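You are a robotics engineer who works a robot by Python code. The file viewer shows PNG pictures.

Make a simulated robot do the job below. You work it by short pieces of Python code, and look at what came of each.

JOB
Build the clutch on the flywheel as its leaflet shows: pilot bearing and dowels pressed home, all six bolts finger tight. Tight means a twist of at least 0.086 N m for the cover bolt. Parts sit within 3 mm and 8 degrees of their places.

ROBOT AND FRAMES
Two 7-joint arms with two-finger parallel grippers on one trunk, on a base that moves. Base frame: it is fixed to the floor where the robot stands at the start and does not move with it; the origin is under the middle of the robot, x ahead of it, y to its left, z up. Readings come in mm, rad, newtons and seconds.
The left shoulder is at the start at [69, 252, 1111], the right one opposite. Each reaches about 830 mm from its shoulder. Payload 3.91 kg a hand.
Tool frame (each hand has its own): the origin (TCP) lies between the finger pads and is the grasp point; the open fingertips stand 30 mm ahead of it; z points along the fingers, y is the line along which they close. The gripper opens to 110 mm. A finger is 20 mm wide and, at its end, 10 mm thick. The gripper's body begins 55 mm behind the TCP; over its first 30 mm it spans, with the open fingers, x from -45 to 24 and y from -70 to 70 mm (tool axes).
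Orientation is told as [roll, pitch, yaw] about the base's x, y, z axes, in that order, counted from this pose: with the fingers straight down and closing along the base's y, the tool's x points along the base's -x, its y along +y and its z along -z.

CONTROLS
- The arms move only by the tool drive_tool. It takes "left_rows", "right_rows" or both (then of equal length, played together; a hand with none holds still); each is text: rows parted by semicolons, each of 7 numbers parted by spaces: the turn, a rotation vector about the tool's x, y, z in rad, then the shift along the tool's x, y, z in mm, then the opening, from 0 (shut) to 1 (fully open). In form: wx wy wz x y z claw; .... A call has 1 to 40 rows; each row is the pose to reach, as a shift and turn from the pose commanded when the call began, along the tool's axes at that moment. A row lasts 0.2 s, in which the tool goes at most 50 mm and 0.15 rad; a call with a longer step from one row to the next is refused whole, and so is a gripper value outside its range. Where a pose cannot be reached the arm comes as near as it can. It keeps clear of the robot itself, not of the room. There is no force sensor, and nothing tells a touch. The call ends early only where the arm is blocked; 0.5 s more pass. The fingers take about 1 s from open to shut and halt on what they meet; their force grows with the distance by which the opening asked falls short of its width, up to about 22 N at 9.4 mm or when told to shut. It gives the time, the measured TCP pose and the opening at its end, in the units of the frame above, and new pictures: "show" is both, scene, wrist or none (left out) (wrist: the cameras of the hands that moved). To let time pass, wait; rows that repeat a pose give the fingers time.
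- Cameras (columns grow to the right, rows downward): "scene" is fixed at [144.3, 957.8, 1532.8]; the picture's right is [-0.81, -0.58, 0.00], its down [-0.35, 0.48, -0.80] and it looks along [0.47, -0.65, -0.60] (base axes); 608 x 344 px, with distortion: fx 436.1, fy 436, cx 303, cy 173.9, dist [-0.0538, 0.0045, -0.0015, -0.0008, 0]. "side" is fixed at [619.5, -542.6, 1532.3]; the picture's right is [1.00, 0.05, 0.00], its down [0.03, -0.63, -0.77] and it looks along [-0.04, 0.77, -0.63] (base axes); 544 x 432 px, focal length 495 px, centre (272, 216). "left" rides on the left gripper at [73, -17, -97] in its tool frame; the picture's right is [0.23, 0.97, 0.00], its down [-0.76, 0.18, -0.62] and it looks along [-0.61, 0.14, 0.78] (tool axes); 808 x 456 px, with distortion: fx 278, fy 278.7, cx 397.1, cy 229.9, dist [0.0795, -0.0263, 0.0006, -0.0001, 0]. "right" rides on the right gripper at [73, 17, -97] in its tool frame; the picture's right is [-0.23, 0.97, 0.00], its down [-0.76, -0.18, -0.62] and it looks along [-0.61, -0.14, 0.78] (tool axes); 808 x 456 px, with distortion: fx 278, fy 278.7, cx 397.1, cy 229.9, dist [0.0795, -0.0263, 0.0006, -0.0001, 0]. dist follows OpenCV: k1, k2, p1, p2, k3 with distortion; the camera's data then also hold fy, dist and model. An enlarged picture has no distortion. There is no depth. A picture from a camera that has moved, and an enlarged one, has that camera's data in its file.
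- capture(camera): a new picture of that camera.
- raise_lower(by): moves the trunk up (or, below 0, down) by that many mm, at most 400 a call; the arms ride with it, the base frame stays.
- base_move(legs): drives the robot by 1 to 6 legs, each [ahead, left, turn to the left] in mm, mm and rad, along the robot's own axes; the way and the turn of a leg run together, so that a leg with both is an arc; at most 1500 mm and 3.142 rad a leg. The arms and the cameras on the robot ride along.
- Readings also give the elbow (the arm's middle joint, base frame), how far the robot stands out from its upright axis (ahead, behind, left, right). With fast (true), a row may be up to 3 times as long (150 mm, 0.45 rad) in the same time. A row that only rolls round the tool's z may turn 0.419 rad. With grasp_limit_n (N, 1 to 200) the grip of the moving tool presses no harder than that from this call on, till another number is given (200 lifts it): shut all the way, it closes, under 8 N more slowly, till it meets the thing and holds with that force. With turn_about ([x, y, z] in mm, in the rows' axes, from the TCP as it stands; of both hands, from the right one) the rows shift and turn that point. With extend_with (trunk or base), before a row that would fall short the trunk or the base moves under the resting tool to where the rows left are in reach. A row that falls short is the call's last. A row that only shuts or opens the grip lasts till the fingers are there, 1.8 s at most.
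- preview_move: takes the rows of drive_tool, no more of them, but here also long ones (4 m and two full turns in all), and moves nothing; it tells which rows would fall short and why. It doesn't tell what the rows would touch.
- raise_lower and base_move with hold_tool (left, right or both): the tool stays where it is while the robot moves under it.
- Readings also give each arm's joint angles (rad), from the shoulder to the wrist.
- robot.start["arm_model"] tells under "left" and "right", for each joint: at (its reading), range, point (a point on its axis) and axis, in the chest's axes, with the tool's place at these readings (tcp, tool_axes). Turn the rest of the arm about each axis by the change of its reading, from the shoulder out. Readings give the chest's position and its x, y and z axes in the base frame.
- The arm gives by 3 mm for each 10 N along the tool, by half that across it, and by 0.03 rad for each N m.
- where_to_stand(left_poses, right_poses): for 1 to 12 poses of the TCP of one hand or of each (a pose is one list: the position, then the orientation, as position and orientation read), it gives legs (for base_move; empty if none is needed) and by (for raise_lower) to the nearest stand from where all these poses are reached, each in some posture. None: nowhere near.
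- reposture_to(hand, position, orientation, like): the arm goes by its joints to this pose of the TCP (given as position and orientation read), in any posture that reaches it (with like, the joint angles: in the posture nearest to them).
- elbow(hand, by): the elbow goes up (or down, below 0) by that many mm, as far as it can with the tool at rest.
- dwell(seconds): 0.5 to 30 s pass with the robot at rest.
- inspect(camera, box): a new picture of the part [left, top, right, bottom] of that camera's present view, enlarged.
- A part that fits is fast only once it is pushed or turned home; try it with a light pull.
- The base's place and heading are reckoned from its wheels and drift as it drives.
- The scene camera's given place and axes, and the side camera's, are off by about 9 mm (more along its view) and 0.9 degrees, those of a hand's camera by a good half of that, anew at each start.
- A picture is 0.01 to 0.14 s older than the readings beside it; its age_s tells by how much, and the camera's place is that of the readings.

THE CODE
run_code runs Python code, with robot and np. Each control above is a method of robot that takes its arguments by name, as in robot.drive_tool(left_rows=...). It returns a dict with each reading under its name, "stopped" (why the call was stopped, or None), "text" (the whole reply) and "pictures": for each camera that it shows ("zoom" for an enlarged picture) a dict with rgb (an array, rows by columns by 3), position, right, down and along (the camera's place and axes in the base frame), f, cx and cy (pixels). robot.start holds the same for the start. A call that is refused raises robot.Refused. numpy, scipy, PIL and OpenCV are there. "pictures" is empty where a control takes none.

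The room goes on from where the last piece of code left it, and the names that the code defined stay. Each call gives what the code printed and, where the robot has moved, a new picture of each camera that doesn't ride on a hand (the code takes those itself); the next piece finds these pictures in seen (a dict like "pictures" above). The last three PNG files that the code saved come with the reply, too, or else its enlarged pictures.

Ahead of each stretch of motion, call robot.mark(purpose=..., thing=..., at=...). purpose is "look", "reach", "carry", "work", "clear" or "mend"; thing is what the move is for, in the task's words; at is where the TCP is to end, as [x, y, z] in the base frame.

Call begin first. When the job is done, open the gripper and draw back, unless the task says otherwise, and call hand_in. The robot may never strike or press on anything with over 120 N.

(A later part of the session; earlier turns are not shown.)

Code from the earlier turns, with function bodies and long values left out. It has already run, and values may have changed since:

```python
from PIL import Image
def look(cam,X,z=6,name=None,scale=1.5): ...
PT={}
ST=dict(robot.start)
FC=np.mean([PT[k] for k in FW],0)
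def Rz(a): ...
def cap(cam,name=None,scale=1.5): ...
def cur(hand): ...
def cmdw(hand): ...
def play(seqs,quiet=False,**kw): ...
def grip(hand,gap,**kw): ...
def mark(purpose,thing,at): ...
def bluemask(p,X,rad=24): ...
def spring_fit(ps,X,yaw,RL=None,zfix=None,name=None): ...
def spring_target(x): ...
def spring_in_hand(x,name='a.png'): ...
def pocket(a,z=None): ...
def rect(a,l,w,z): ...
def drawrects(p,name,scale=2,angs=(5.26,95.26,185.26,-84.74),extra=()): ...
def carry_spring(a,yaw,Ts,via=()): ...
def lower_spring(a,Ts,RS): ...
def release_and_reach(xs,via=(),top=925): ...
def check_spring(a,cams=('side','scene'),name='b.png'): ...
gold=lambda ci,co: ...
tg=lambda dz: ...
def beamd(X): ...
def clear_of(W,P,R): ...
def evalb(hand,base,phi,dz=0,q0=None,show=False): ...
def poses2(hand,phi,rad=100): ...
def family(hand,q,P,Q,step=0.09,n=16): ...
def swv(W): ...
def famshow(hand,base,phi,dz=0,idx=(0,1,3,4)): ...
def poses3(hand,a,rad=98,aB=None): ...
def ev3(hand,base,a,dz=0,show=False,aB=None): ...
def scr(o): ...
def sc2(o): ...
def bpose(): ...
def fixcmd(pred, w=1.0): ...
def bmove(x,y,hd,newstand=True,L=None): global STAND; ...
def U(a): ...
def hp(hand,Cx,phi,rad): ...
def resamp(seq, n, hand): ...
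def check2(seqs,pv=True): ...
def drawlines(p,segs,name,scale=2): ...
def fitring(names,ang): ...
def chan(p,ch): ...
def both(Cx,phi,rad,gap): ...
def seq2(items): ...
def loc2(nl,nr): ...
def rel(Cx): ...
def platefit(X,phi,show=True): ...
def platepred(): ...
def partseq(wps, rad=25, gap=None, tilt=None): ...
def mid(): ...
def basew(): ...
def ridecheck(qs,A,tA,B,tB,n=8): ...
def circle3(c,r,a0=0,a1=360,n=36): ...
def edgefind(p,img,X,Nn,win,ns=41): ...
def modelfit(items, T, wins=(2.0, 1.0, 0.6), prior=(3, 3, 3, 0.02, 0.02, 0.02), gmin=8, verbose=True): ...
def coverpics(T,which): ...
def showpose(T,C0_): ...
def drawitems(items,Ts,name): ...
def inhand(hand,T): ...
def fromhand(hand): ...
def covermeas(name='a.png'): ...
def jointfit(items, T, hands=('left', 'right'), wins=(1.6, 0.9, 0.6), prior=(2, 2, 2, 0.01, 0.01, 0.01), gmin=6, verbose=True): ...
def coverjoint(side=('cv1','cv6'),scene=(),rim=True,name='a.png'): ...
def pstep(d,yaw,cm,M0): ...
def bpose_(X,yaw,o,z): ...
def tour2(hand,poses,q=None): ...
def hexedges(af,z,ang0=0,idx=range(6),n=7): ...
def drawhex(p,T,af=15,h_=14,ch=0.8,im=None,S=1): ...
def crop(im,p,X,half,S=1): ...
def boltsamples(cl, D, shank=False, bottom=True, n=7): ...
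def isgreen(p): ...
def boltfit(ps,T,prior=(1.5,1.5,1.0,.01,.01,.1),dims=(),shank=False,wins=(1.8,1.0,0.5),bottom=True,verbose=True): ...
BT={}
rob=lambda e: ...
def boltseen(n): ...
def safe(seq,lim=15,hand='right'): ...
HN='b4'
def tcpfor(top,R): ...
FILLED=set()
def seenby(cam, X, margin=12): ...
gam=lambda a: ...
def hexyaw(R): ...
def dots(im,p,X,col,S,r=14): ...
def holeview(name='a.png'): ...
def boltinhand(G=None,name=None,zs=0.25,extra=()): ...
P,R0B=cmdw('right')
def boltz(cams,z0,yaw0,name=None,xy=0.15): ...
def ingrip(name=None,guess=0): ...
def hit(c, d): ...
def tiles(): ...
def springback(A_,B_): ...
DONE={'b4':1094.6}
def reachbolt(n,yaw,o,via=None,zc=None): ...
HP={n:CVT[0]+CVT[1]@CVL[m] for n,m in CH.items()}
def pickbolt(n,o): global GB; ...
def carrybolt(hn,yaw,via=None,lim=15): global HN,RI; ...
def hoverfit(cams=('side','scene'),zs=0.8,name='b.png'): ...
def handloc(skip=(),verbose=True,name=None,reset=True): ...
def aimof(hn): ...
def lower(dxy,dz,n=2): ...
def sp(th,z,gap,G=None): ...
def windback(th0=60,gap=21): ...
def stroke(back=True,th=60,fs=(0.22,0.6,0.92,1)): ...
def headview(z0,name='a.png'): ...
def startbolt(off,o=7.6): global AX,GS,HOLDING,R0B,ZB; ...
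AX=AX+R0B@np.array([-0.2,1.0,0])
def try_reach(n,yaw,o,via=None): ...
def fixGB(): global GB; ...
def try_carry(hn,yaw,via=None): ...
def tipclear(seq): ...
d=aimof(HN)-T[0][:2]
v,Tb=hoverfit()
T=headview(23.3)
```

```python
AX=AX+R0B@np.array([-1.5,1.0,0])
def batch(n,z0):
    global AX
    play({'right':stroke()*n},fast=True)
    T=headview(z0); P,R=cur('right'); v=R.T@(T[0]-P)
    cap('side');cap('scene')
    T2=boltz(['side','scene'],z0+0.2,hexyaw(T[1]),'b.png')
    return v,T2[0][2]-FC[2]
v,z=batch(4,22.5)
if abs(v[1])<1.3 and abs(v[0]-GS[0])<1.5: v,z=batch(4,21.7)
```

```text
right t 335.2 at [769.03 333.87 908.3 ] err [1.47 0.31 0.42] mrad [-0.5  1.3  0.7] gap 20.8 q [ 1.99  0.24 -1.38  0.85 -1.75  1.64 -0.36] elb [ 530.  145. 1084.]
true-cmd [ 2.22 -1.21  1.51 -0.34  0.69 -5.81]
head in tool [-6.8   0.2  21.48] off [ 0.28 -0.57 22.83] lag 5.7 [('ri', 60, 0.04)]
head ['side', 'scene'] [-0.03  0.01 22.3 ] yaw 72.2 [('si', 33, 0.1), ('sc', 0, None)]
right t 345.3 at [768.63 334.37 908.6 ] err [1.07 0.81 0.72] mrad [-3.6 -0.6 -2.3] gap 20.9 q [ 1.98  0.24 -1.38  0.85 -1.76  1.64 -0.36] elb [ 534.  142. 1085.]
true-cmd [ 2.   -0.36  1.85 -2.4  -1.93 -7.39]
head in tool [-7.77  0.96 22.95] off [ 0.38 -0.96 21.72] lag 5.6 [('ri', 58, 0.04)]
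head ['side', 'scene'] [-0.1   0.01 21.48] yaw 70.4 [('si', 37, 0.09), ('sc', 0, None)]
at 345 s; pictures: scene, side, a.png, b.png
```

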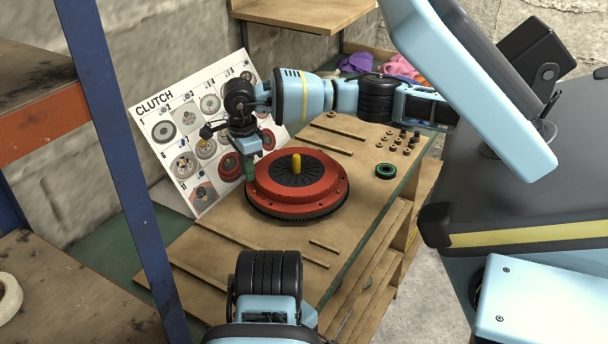

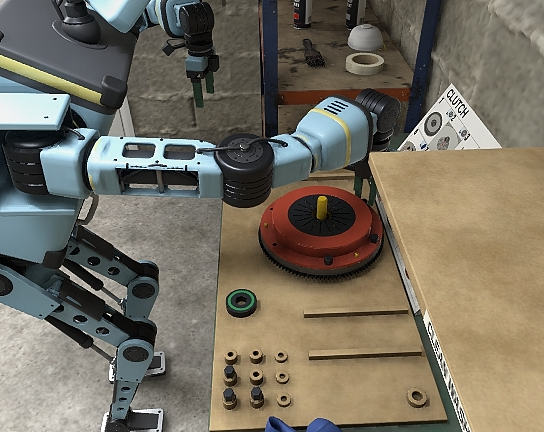

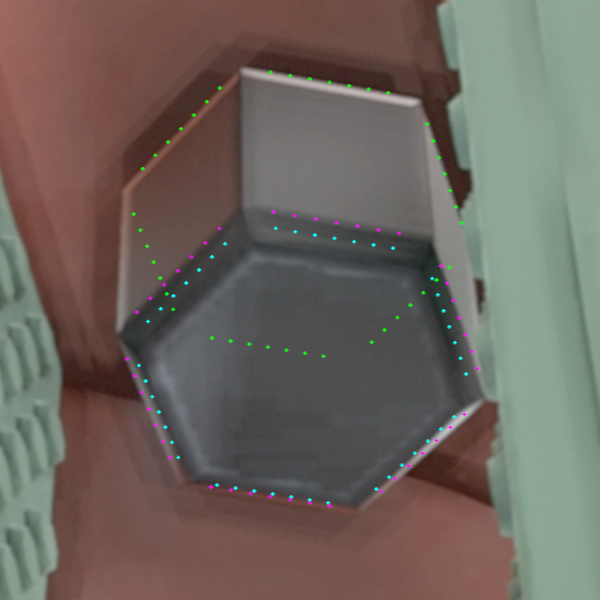

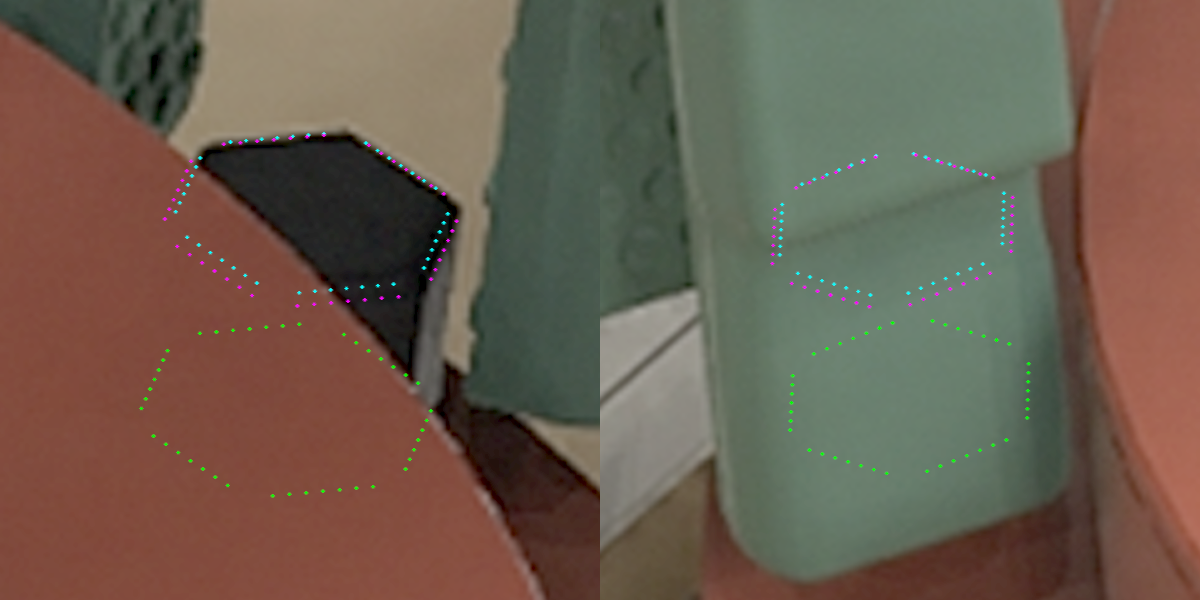

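```python
AX=AX+R0B@np.array([0,0.4,0])
v,z=batch(4,20.8)
assert abs(v[1])<1.4 and abs(v[0]-GS[0])<1.6 and z>20.3
play({'right':stroke()*3+stroke(back=False)},fast=True)
a=ingrip('a.png',(0,15,30,45))
if abs(a)<8 and 13.2<ST['right_finger_gap']<14.3:
    play({'right':windback()+stroke(back=False)},fast=True)
    a=ingrip('a.png',(0,15,30,45))
```

```text
right t 355.7 at [770.23 333.27 909.4 ] err [ 2.31 -0.12  1.52] mrad [-2.2 -2.3  3.7] gap 20.8 q [ 1.98  0.24 -1.38  0.85 -1.76  1.64 -0.36] elb [ 536.  141. 1083.]
true-cmd [ 2.18 -0.38  1.61 -2.56 -5.87 -5.83]
head in tool [-7.36 -0.4  23.46] off [-0.03 -0.21 20.96] lag 3.6 [('ri', 63, 0.04)]
head ['side', 'scene'] [-0.11  0.02 20.66] yaw 68.5 [('si', 32, 0.07), ('sc', 0, None)]
right t 365.1 at [774.13 327.57 908.4 ] err [1.81 0.38 1.02] mrad [ 4.2 -1.6  0.9] gap 13.8 q [ 1.96  0.24 -1.32  0.83 -1.8   1.66  0.66] elb [ 528.  142. 1079.]
lag behind the fingers -0.7 deg in tool [-7.16  0.34 22.4 ] ('ri', 39, 0.08) gap 13.8
right t 367.9 at [774.13 327.67 908.3 ] err [1.81 0.48 0.92] mrad [-1.2  1.9 -3.1] gap 13.8 q [ 1.97  0.23 -1.33  0.82 -1.79  1.65  0.66] elb [ 531.  144. 1079.]
lag behind the fingers 0.8 deg in tool [-6.9   0.44 22.34] ('ri', 36, 0.04) gap 13.8
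at 368 s; pictures: scene, side, b.png, a.png
```

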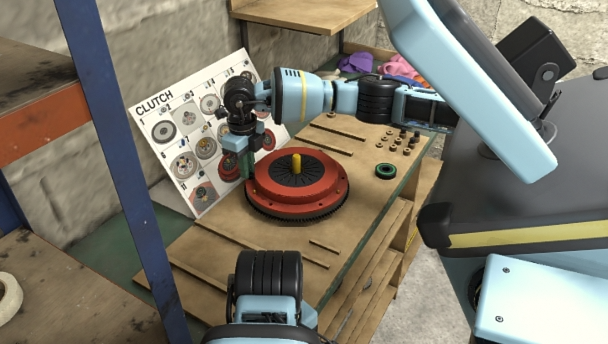

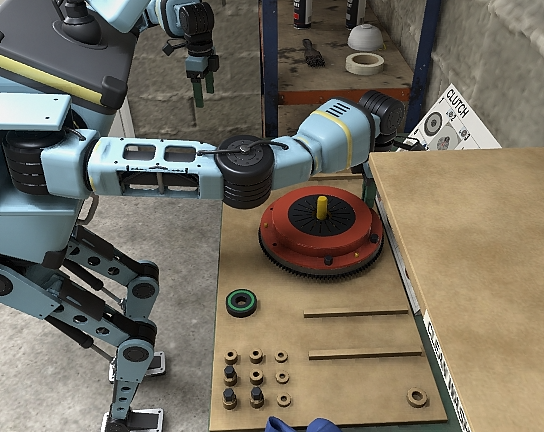

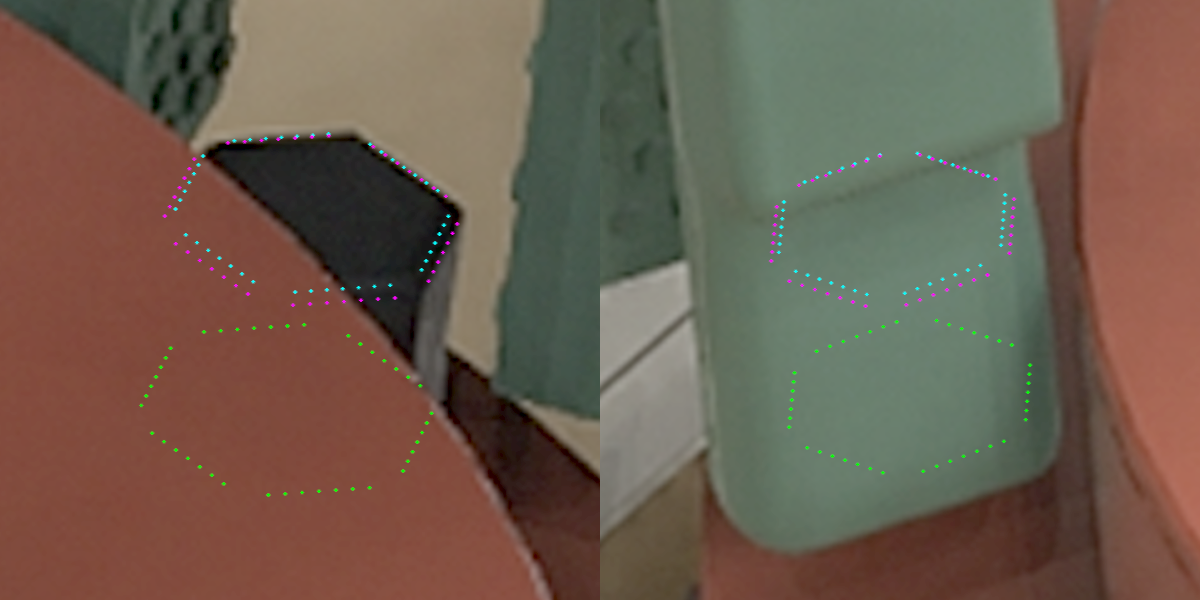

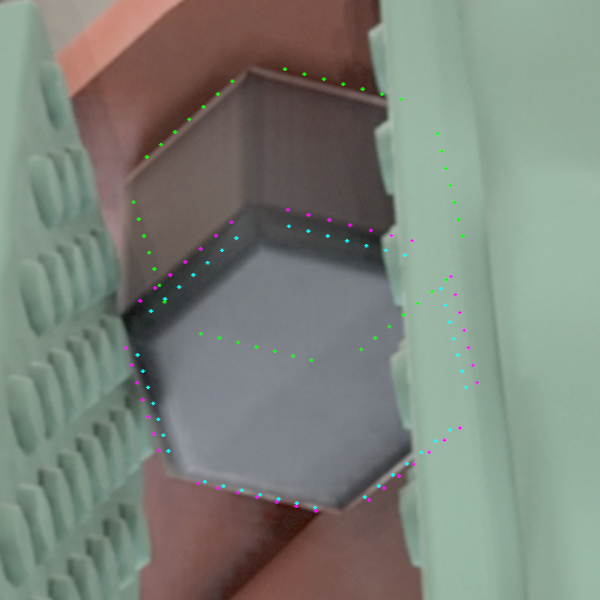

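```python
play({'right':windback()+stroke(back=False,th=30,fs=(0.3,0.7,1))},fast=True)
a=ingrip('a.png',(0,15,30,45))
```

```text
right t 370.5 at [773.53 331.57 908.5 ] err [2.58 0.69 1.12] mrad [ 5.5  2.7 -0.7] gap 14.9 q [ 1.98  0.23 -1.36  0.81 -1.77  1.64  0.14] elb [ 532.  146. 1085.]
lag behind the fingers 15.1 deg in tool [-6.55  0.38 21.51] ('ri', 32, 0.08) gap 14.9
at 371 s; pictures: scene, side, a.png
```

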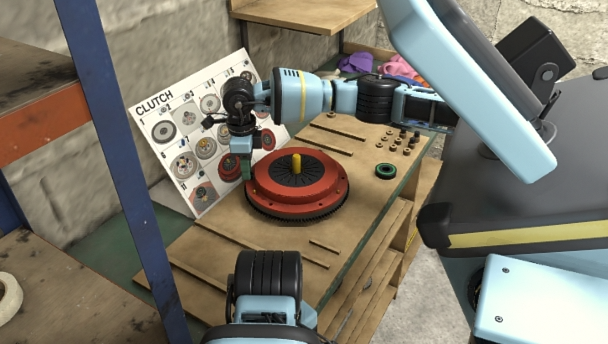

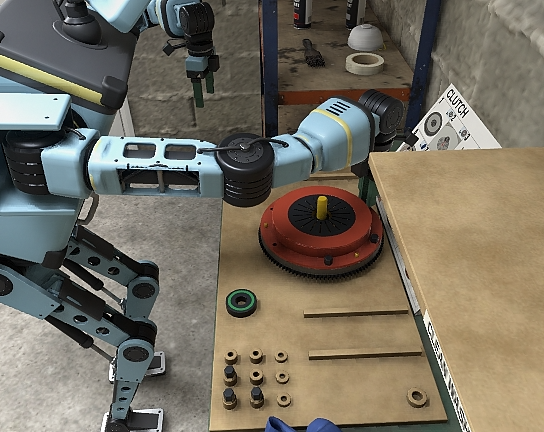

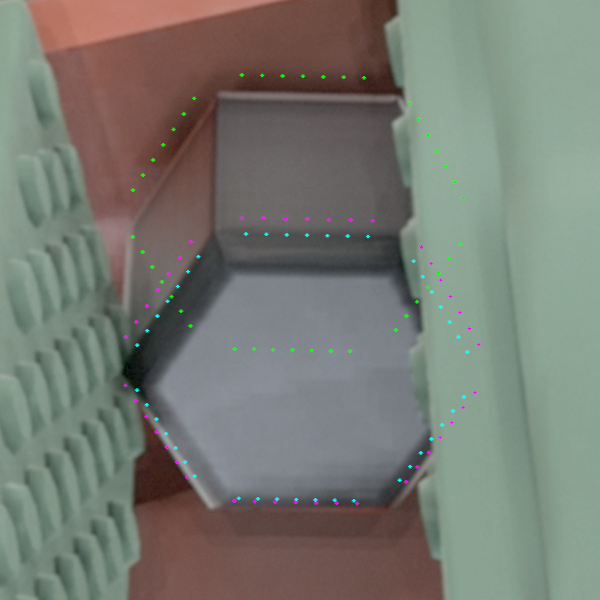

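```python
A_=tiles()
mark('clear','cover bolt',cmdw('right')[0]+[0,0,28])
grip('right',24)
B_=tiles()
GB=np.array([-7.0,0.3,22.5])
x=springback(A_,B_)
DONE['b2']=1095
cap('side');cap('scene')
T=boltz(['side','scene'],19.8,68-15,'b.png')
via=[np.array([728,225,941.]),np.array([660,110,936.])]
s=try_reach('B3',-114.7,-7.3,via)
print(PT['B3'],hexyaw(BT['B3'][1]),hexyaw(BT['B4'][1]),hexyaw(BT['B5'][1]),hexyaw(BT['B6'][1]))
```

```text
right t 371.2 at [773.13 330.87 908.6 ] err [ 2.18 -0.01  1.22] mrad [-1.4  0.2 -1.7] gap 23.8 q [ 1.98  0.23 -1.36  0.82 -1.77  1.64  0.14] elb [ 532.  147. 1084.]
spring-back in tool: mm [-0.71  1.18  0.22] mrad [-3.9  0.7 12.3] n 198 mad px 0.02 -> force [-4.7  7.8] twist on bolt 0.464 N m
head ['side', 'scene'] [-0.06  0.12 19.33] yaw 50.5 [('si', 23, 0.12), ('sc', 31, 0.1)]
rows 16 clear of shelf 36 post 365 joint margin 0.31 err 0 q [ 1.89  1.76 -1.47  2.02 -1.57  1.48 -0.69] elbow [ 227. -205. 1120.] 
16 (array([ 1.89,  1.76, -1.47,  2.02, -1.57,  1.48, -0.69]), np.float64(36.352312543248416), np.float64(365.2787328427239))
[771. 331. 915.] 122; [772. 331. 930.] 123; [762. 307. 937.] 101; [746. 269. 939.] 75; [731. 232. 940.] 65; [711. 197. 940.] 74; [691. 162. 938.] 100; [670. 127. 937.] 133; [650.  95. 934.] 167; [629.  65. 929.] 200; [609.  35. 924.] 234; [588.   5. 919.] 268; [567. -25. 914.] 304; [547. -55. 909.] 339; [526. -85. 904.] 374; [ 516. -100.  902.] 392; [519.28 -93.4  863.05] 5.300000000000001 5.300000000000001 5.300000000000001 5.300000000000001
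at 371 s; pictures: scene, side, b.png
```

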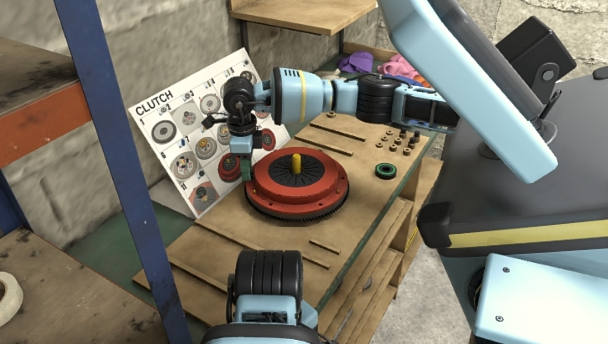

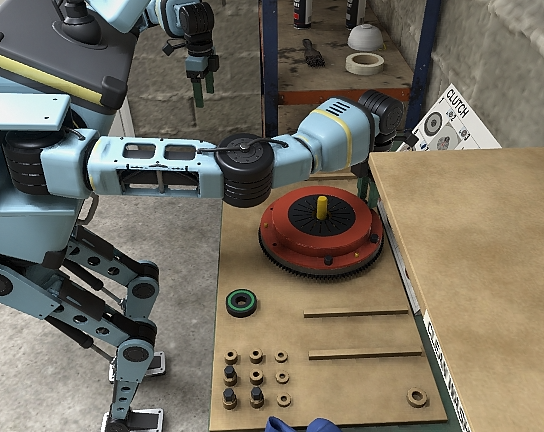

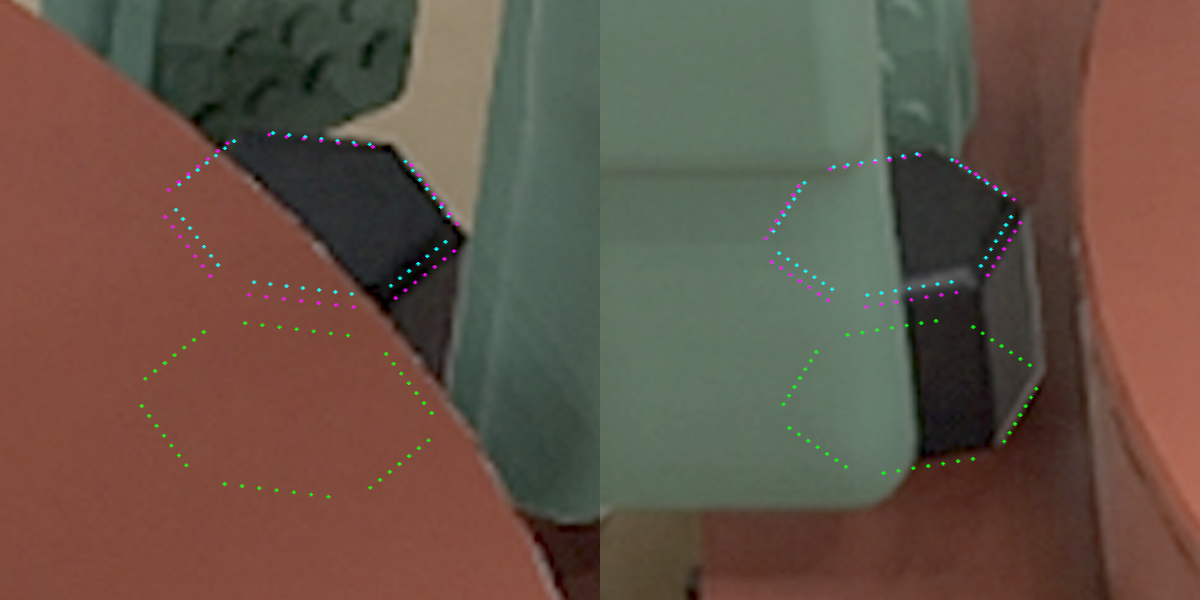

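```python
reachbolt('B3',-114.7,-6,via)
def peek(n):
    cap('right'); T=boltfit([look('right',BT[n][0]-[0,0,5],6)],BT[n],prior=(1.5,1.5,0.6,.003,.003,.03),wins=(3,1.5,0.7,0.45),verbose=False); P,R=cur('right'); print(R.T@(T[0]-P),T[0]-BT[n][0],boltfit.q,hexyaw((R@np.diag([1.,-1,-1])).T@T[1]))
    p=look('right',BT[n][0]-[0,0,5],4)
    Image.fromarray(gam(drawhex(p,T,14.8,13.55,0.5,S=1))).save('a.png')
peek('B3')
```

```text
rows 16 clear of shelf 36 post 366 joint margin 0.31 err 0 q [ 1.89  1.75 -1.46  2.02 -1.57  1.48 -0.69] elbow [ 228. -205. 1119.] 
right t 374.9 at [515.95 -98.88 901.4 ] err [-0.82 -0.03 -0.6 ] mrad [ 0.6 -3.6 -1.3] gap 23.8 q [ 1.71  1.77 -1.32  2.02 -1.56  1.44 -0.69] elb [ 230. -202. 1130.]
[ 5.71 -0.76 40.92] [-1.99  0.06 -2.86] [('ri', 62, 0.04)] -59.509115398936096
at 375 s; pictures: scene, side, a.png
```

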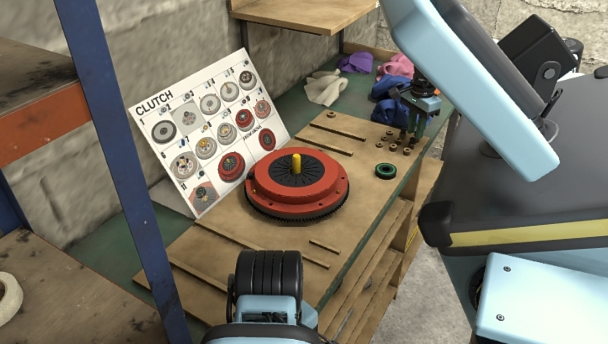

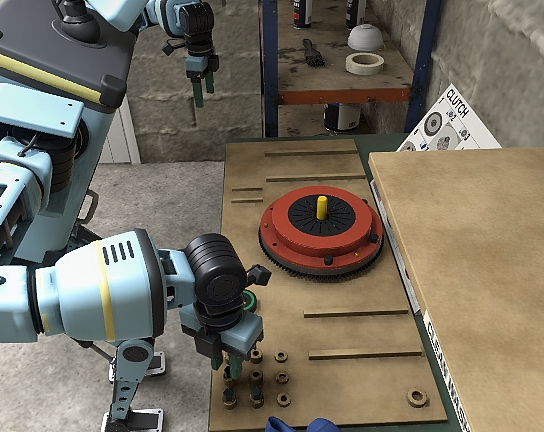

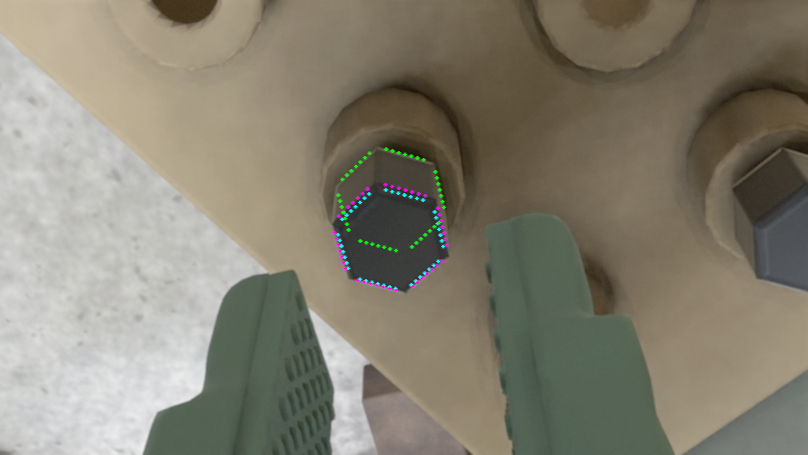

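```python
pickbolt('B3',-5.3)
g0=GB.copy(); fixGB(); GB=0.5*(GB+g0)+[0.3,0,0.4]; print(GB)
s=try_carry('b5',-114.7); print('\n tip clear',tipclear(s))
assert tipclear(s)>4
HOLDING=True
carrybolt('b5',-114.7)
handloc(name='c.png')
v,Tb=hoverfit()
```

```text
seen in tool [ 5.7  -0.76 40.95] world d [-1.99  0.05 -2.88] [('ri', 62, 0.04)]
right t 376.2 at [515.25 -97.98 883.8 ] err [-1.    0.18  0.75] mrad [-0.8 -4.1 -4.3] gap 13.5 q [ 1.67  1.76 -1.35  2.02 -1.58  1.38 -0.68] elb [ 234. -200. 1132.]
gripped [ 4.49 -0.19 22.31] [('ri', 47, 0.02)] gap 13.5
GB [ 5.45  0.05 20.63]
[ 5.27 -0.07 21.87]
rows 11 clear of shelf 117 post 437 joint margin 0.29 err 0 q [ 1.92  0.99 -1.37  2.05 -1.61  1.68  0.1 ] elbow [ 447.  -91. 1087.] every row is in reach
[516. -98. 891.] r 385 tip -27; [517. -97. 907.] r 383 tip -12; [524. -63. 914.] r 349 tip -4; [532. -22. 920.] r 309 tip 2; [540.  19. 926.] r 269 tip 7; [549.  59. 932.] r 230 tip 13; [557. 100. 938.] r 191 tip 19; [565. 137. 941.] r 157 tip 23; [571. 165. 940.] r 134 tip 21; [575. 187. 936.] r 116 tip 17; [576. 188. 929.] r 115 tip 10; 
 tip clear 99
rows 11 clear of shelf 118 post 437 joint margin 0.29 err 0 q [ 1.92  0.99 -1.37  2.05 -1.61  1.68  0.1 ] elbow [ 447.  -91. 1087.] 
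right t 379.0 at [578.3  188.61 930.2 ] err [2.77 0.6  1.24] mrad [0.8 1.8 3.7] gap 13.5 q [ 1.82  0.97 -1.22  2.05 -1.64  1.75  0.09] elb [ 453.  -84. 1065.]
fit [('riw', 39, 0.01, 0.05)]
d [[ 0.52 -1.44 -0.98 -0.7   1.21 -1.85]]
true-cmd [ 2.35 -0.53 -1.52  0.49  3.55  0.3 ]
bolt in tool [ 5.52  0.25 20.19] off hole [ 2.67 -0.42 42.16] [('ri', 49, 0.13), ('si', 30, 0.21), ('sc', 24, 0.13)]
at 379 s; pictures: scene, side, a.png, c.png, b.png
```

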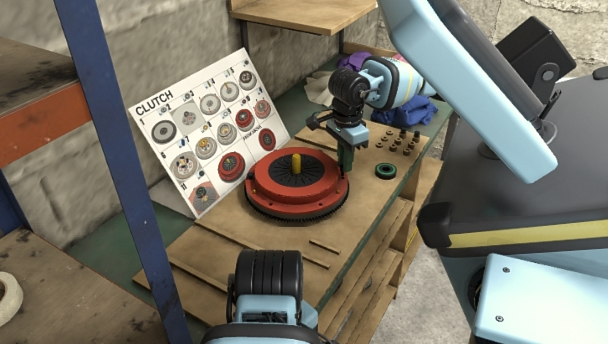

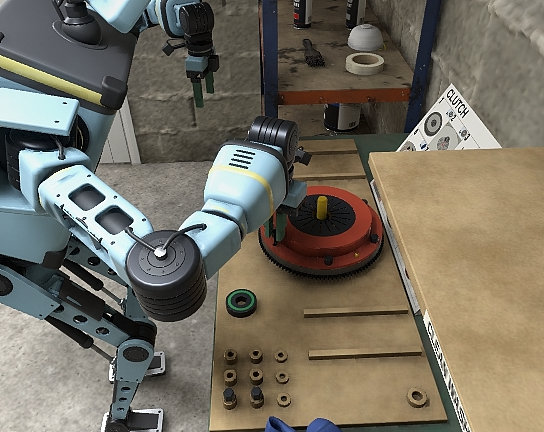

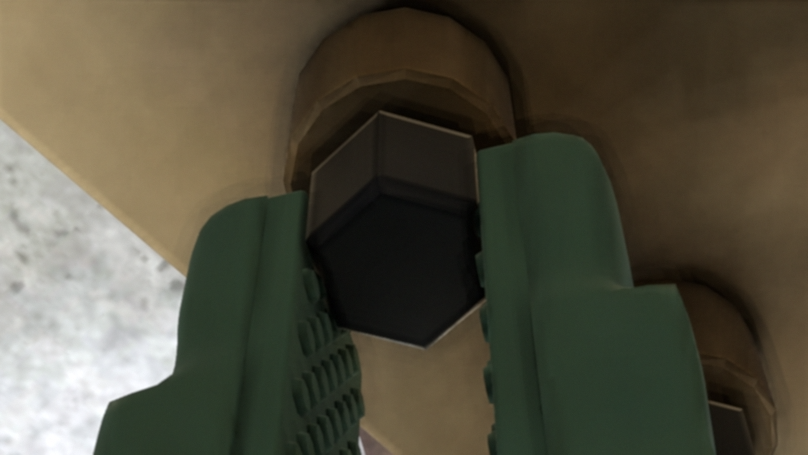

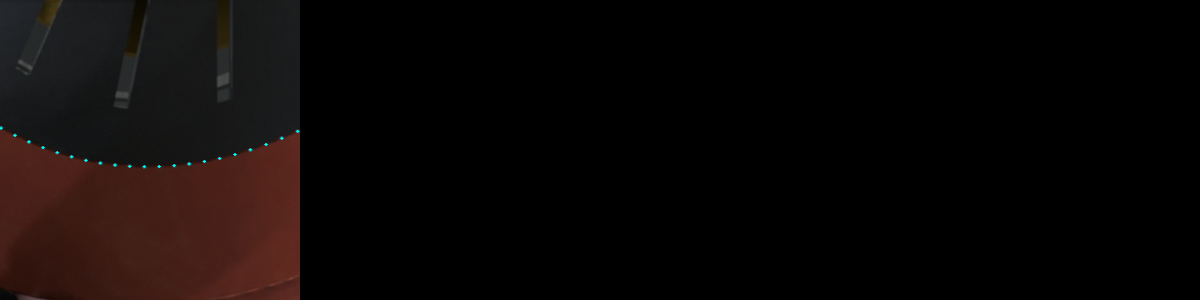

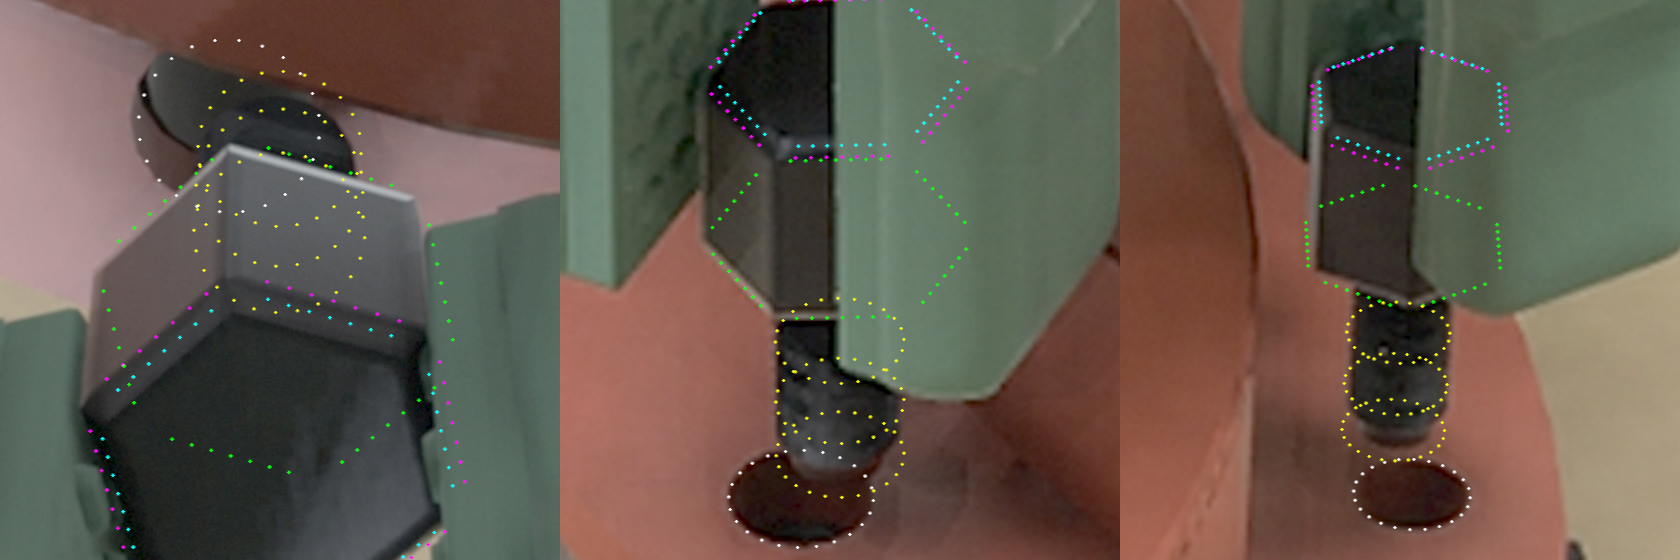

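```python
def fixfit(X0,name='b.png',cams=('side','scene'),capt=True):
    P,R=cur('right'); Rb=R@np.diag([1.,-1,-1]); ps=[]
    for c in cams:
        if capt: cap(c)
        ps.append(look(c,X0-[0,0,17],8))
    T=boltfit(ps,(X0,Rb),prior=(1.,1.,1.,.003,.003,.04),wins=(1.2,0.7,0.45,0.35),shank=True,verbose=False); ims=[]
    for p in ps:
        S=4; im=drawhex(p,T,14.8,13.55,0.5,S=S)
        for L_ in(22,27): dots(im,p,circle3([0,0,-L_],4.0,n=24)[0]@T[1].T+T[0],(255,255,0),S)
        dots(im,p,circle3(HP[HN],4.55,n=24)[0],(255,255,255),S); ims.append(crop(im,p,T[0]-[0,0,17],320,S))
    Image.fromarray(gam(np.hstack(ims))).save(name)
    print('off hole',T[0]-PT[HN],'aim err',T[0][:2]-aimof(HN),'in tool',R.T@(T[0]-P),boltfit.q); return T
T=fixfit(Tb[0],'a.png')
d=aimof(HN)-(0.7*T[0][:2]+0.3*(Tb[0][:2]+[-0.16,-0.26])); print(d)
assert np.linalg.norm(T[0][:2]-Tb[0][:2])<0.9
dz=T[0][2]-FC[2]-37.5
lower(d,dz)
T=fixfit(T[0]+np.r_[d,-dz])
```

```text
off hole [ 2.69 -0.64 42.37] aim err [ 2.66 -0.91] in tool [ 5.33  0.35 19.99] [('si', 29, 0.17), ('sc', 19, 0.11)]
[-2.6   0.93]
right t 379.6 at [574.   189.01 924.8 ] err [1.07 0.08 0.68] mrad [0.  0.  3.7] gap 13.5 q [ 1.81  0.97 -1.23  2.06 -1.65  1.75  0.1 ] elb [ 448.  -86. 1062.]
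off hole [-0.82  1.18 39.15] aim err [-0.85  0.9 ] in tool [ 5.72  0.52 20.58] [('si', 26, 0.08), ('sc', 25, 0.08)]
at 380 s; pictures: scene, side, a.png, b.png
```

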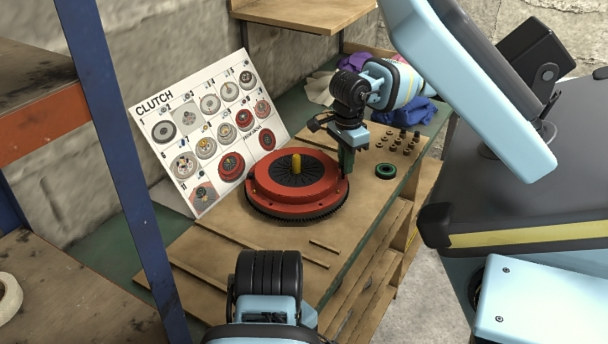

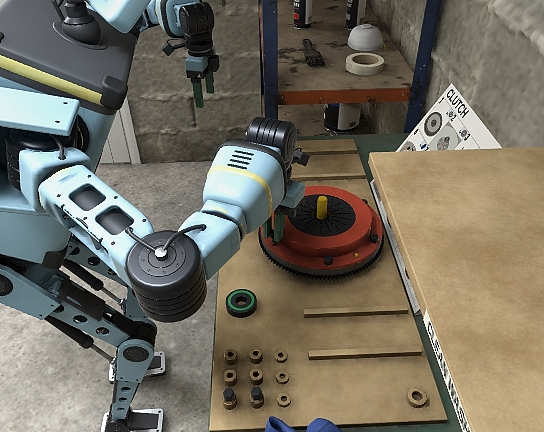

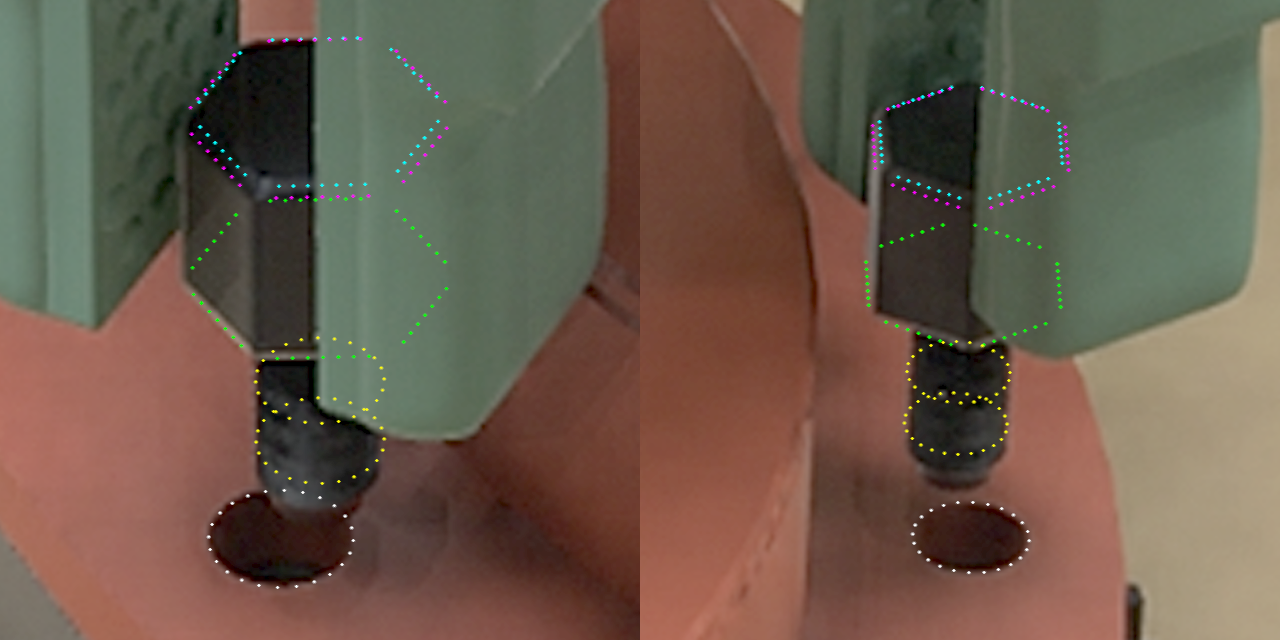

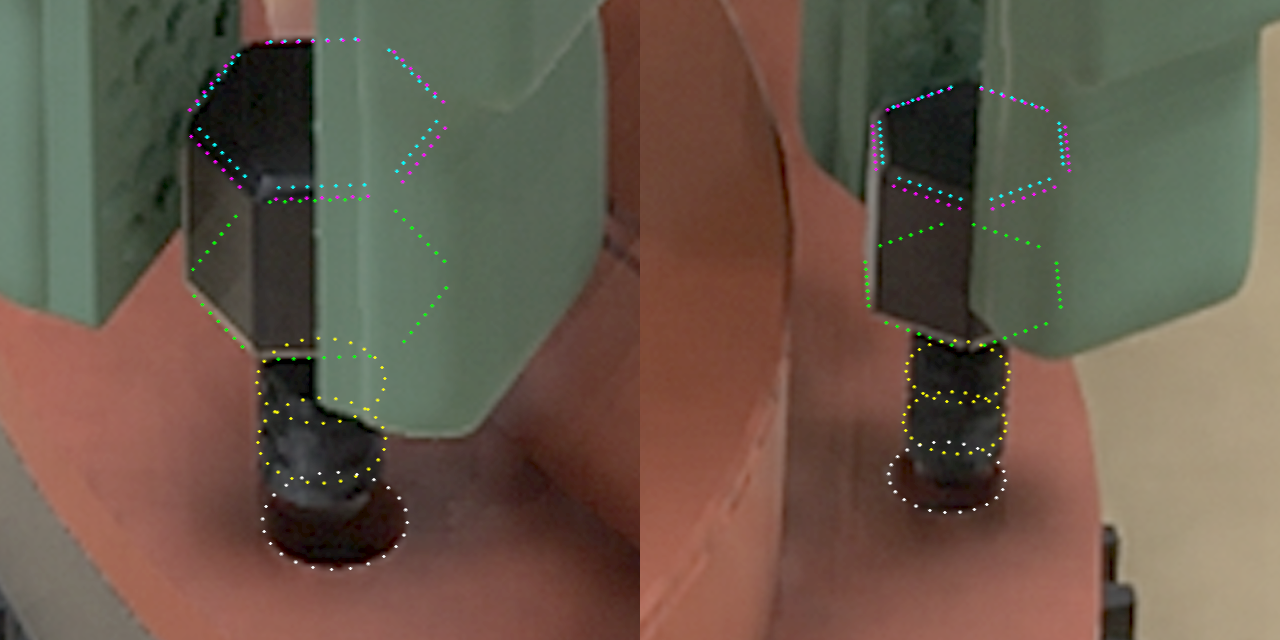

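```python
d=np.array([0.85,-0.75])
lower(d,5)
T=fixfit(T[0]+np.r_[d,-5],'a.png')
e=T[0][:2]+[-0.2,0]-aimof(HN); print(e)
if np.linalg.norm(e)<0.9:
    dz=T[0][2]-FC[2]-26
    lower(-e*0.6,dz,3)
    T=fixfit(T[0]+np.r_[-e*0.6,-dz])
```

```text
right t 380.3 at [574.1  189.31 920.  ] err [0.32 1.13 0.88] mrad [0.  0.  3.7] gap 13.5 q [ 1.8   0.97 -1.23  2.06 -1.66  1.74  0.1 ] elb [ 450.  -85. 1060.]
off hole [-0.13 -0.19 34.37] aim err [-0.16 -0.47] in tool [ 4.44  1.75 20.56] [('si', 26, 0.15), ('sc', 24, 0.08)]
[-0.36 -0.47]
right t 381.2 at [572.8  189.11 912.  ] err [-1.19  0.65  1.24] mrad [0.8 1.8 3.7] gap 13.5 q [ 1.78  0.97 -1.24  2.06 -1.68  1.72  0.09] elb [ 448.  -84. 1056.]
off hole [-0.69  0.4  25.74] aim err [-0.72  0.12] in tool [ 5.47  2.14 21.18] [('si', 24, 0.06), ('sc', 25, 0.08)]
at 381 s; pictures: scene, side, a.png, b.png
```

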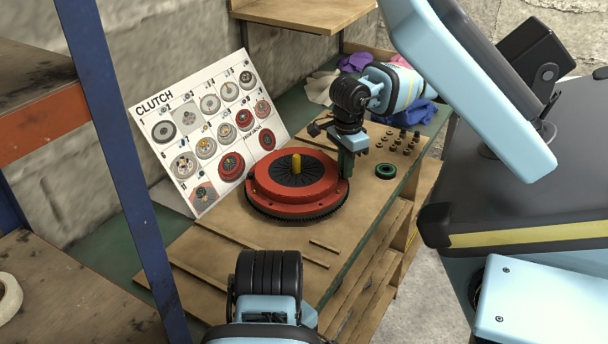

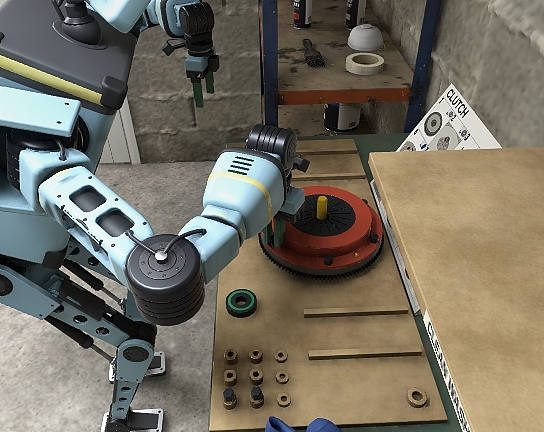

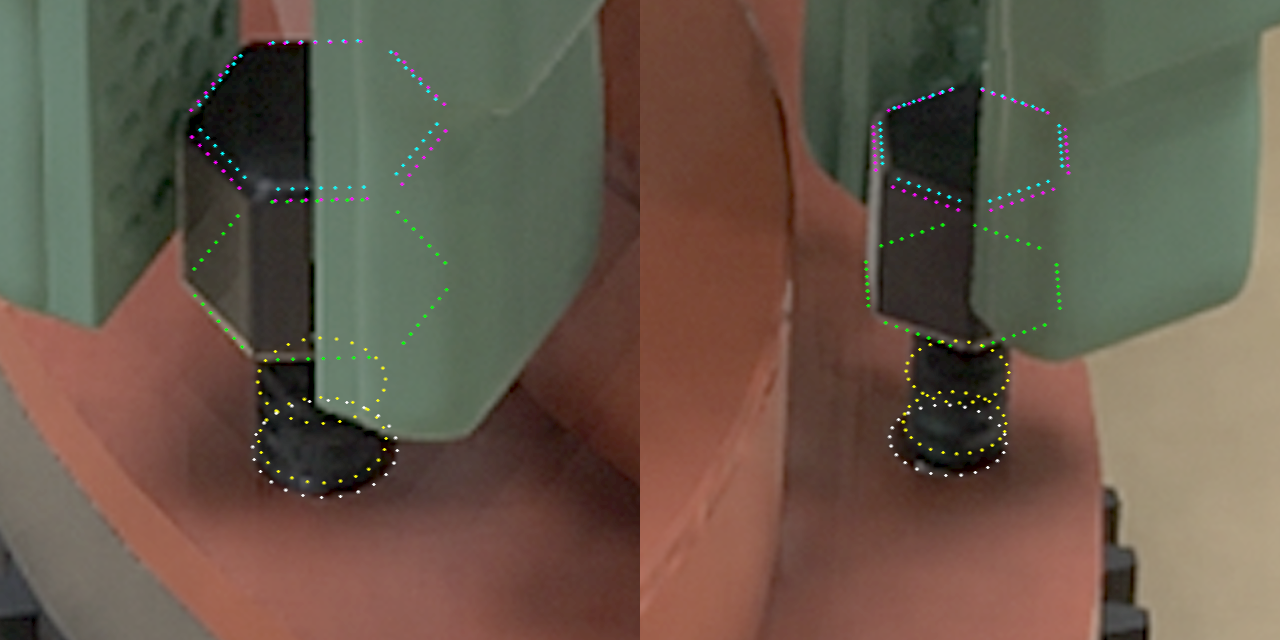

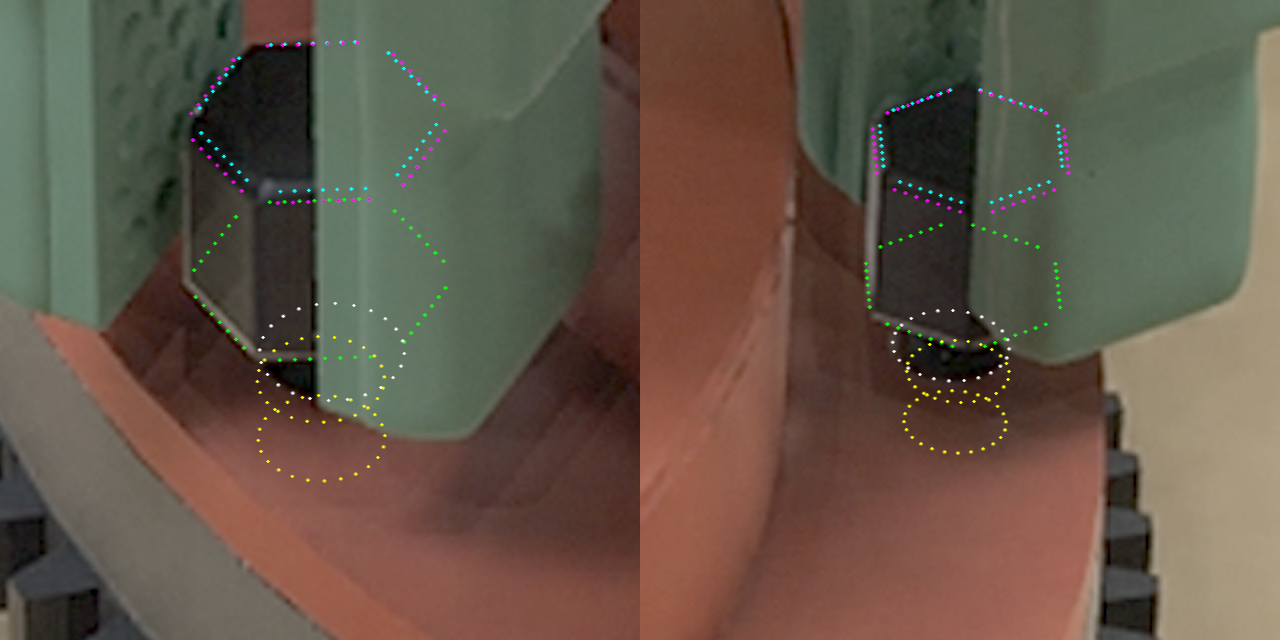

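```python
GB=np.array([5.4,0,20.6]); GZ=20.6
startbolt(np.array([-0.6,0.1]))
HOLDING=False; FILLED.add('b5')
a=ingrip('b.png',(0,15))
GZ=22.0
play({'right':windback()},fast=True)
def headtool(z0,name='a.png'):
    cap('right'); P,R=cur('right'); Rb=R@np.diag([1.,-1,-1]); zt=P[2]-FC[2]-z0
    G=np.array([GS[0],0,zt+0.5]); p=look('right',P+R@(G+[0,0,4]),6)
    T=boltfit([p],(P+R@G,Rb@Rz(4)),prior=(2,2,0.4,.003,.003,.15),wins=(3,1.5,0.8,0.45),verbose=False); v=R.T@(T[0]-P)
    print('head in tool',v,'lag %.1f'%hexyaw(Rb.T@T[1]),boltfit.q)
    if name: Image.fromarray(gam(crop(drawhex(p,T,14.8,13.55,0.5,S=2),p,T[0]-[0,0,6],320,2))).save(name)
    return v,T
v,T=headtool(23.3)
print(AX,PT[HN],ZB,GS)
cap('side');cap('scene'); T2=boltz(['side','scene'],23.3,hexyaw(T[1]),'c.png')
```

```text
right t 381.8 at [574.   188.11 910.3 ] err [-0.59 -0.25  4.06] mrad [-0.8 -1.8  1.7] gap 13.5 q [ 1.78  0.97 -1.24  2.06 -1.68  1.72  0.09] elb [ 450.  -84. 1057.]
right t 383.0 at [572.1  192.61 910.2 ] err [ 0.63 -0.16  3.96] mrad [ 0.3 -3.   7.9] gap 13.5 q [ 1.76  0.96 -1.21  2.07 -1.69  1.74  1.15] elb [ 453.  -84. 1051.]
lag behind the fingers -0.1 deg in tool [ 4.88 -0.08 21.6 ] ('ri', 39, 0.04) gap 13.5
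right t 384.6 at [574.5  187.11 907.2 ] err [ 0.83  0.75 -0.09] mrad [ 1.1 -4.9 -1.3] gap 20.6 q [ 1.77  0.98 -1.24  2.06 -1.69  1.71  0.09] elb [ 444.  -88. 1056.]
head in tool [ 7.35 -0.35 20.3 ] lag 1.3 [('ri', 61, 0.04)]
[576.85 193.26 890.16] [577.67 192.82 865.07] -0.6 [7.6 0.  0. ]
head ['side', 'scene'] [ 0.09  0.11 22.92] yaw 65.2 [('si', 40, 0.09), ('sc', 22, 0.09)]
at 385 s; pictures: scene, side, b.png, a.png, c.png
```

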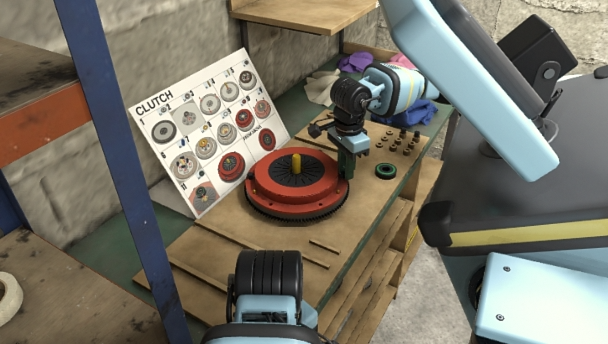

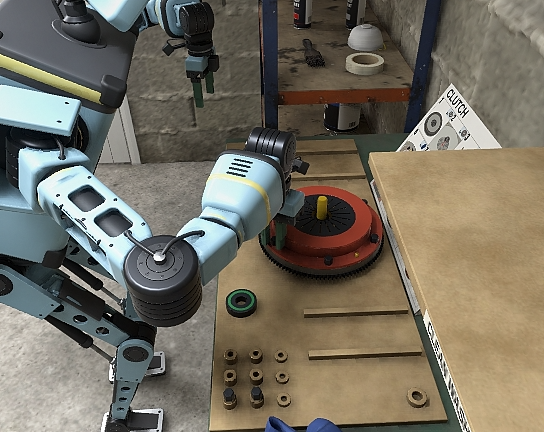

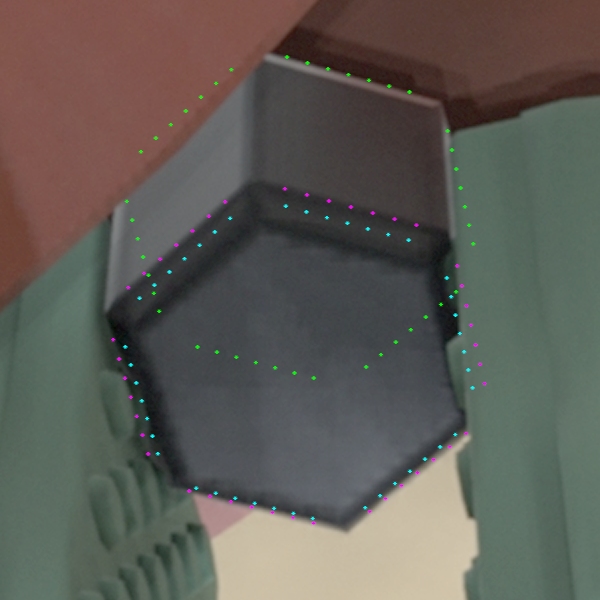

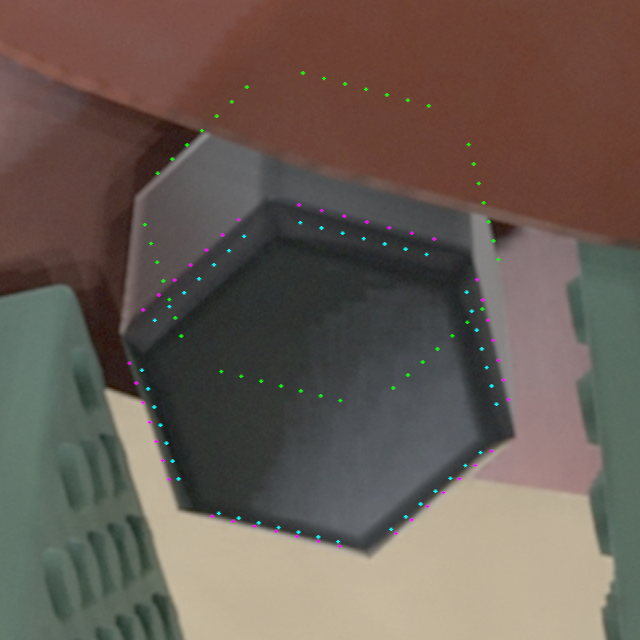

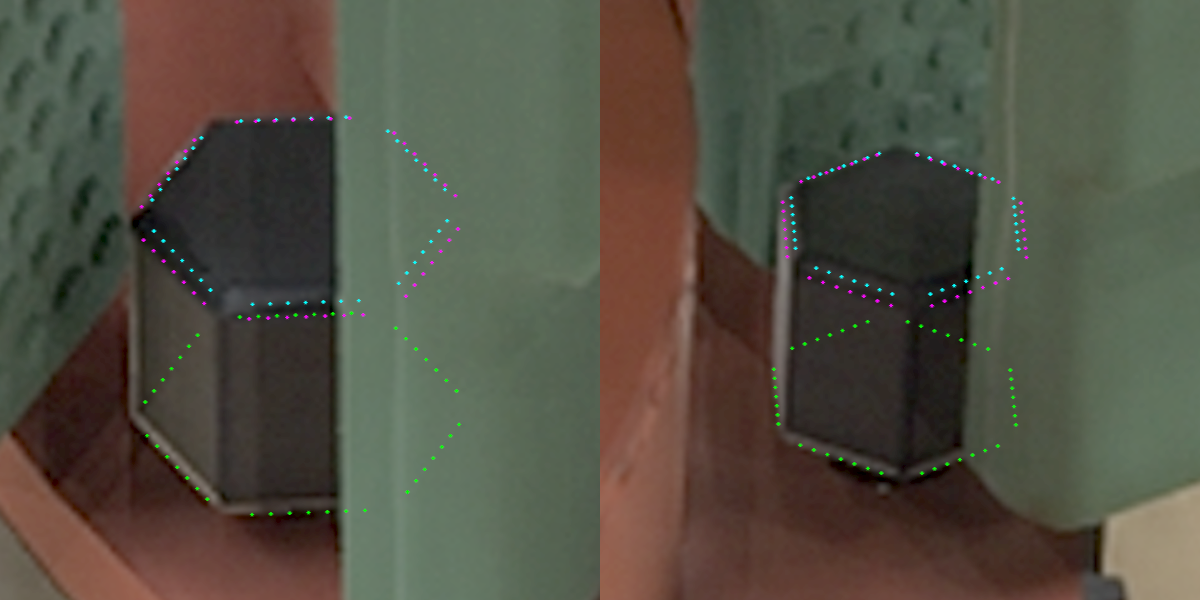

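```python
AX=AX+R0B@np.array([0.4,-0.3,0])
def batch(n,z0):
    play({'right':stroke()*n},fast=True)
    v,T=headtool(z0)
    cap('side');cap('scene')
    T2=boltz(['side','scene'],z0,hexyaw(T[1]),'b.png')
    return v,T2[0][2]-FC[2]
zp=T2[0][2]-FC[2]
for z0 in(22.3,21.5,20.7):
    v,z=batch(4,z0)
    if not(abs(v[1])<1.3 and abs(v[0]-GS[0])<1.6 and 0.4<zp-z<1.3): print('stop');break
    zp=z
```

```text
right t 394.9 at [574.   187.81 908.5 ] err [0.43 0.96 1.21] mrad [-0.4 -0.9  7.7] gap 20.6 q [ 1.76  0.98 -1.23  2.06 -1.69  1.72  0.09] elb [ 446.  -85. 1057.]
head in tool [ 6.53 -0.28 21.76] lag 2.7 [('ri', 60, 0.03)]
head ['side', 'scene'] [ 0.12 -0.08 22.25] yaw 66.3 [('si', 40, 0.06), ('sc', 20, 0.26)]
right t 405.6 at [574.7  187.41 908.2 ] err [1.13 0.56 0.91] mrad [-0.9  0.4  3.7] gap 20.7 q [ 1.77  0.97 -1.24  2.06 -1.69  1.72  0.09] elb [ 448.  -84. 1057.]
head in tool [ 5.67 -0.7  22.48] lag 3.5 [('ri', 60, 0.05)]
head ['side', 'scene'] [ 0.12 -0.23 21.64] yaw 68.1 [('si', 36, 0.1), ('sc', 24, 0.13)]
stop
at 406 s; pictures: scene, side, a.png, b.png
```

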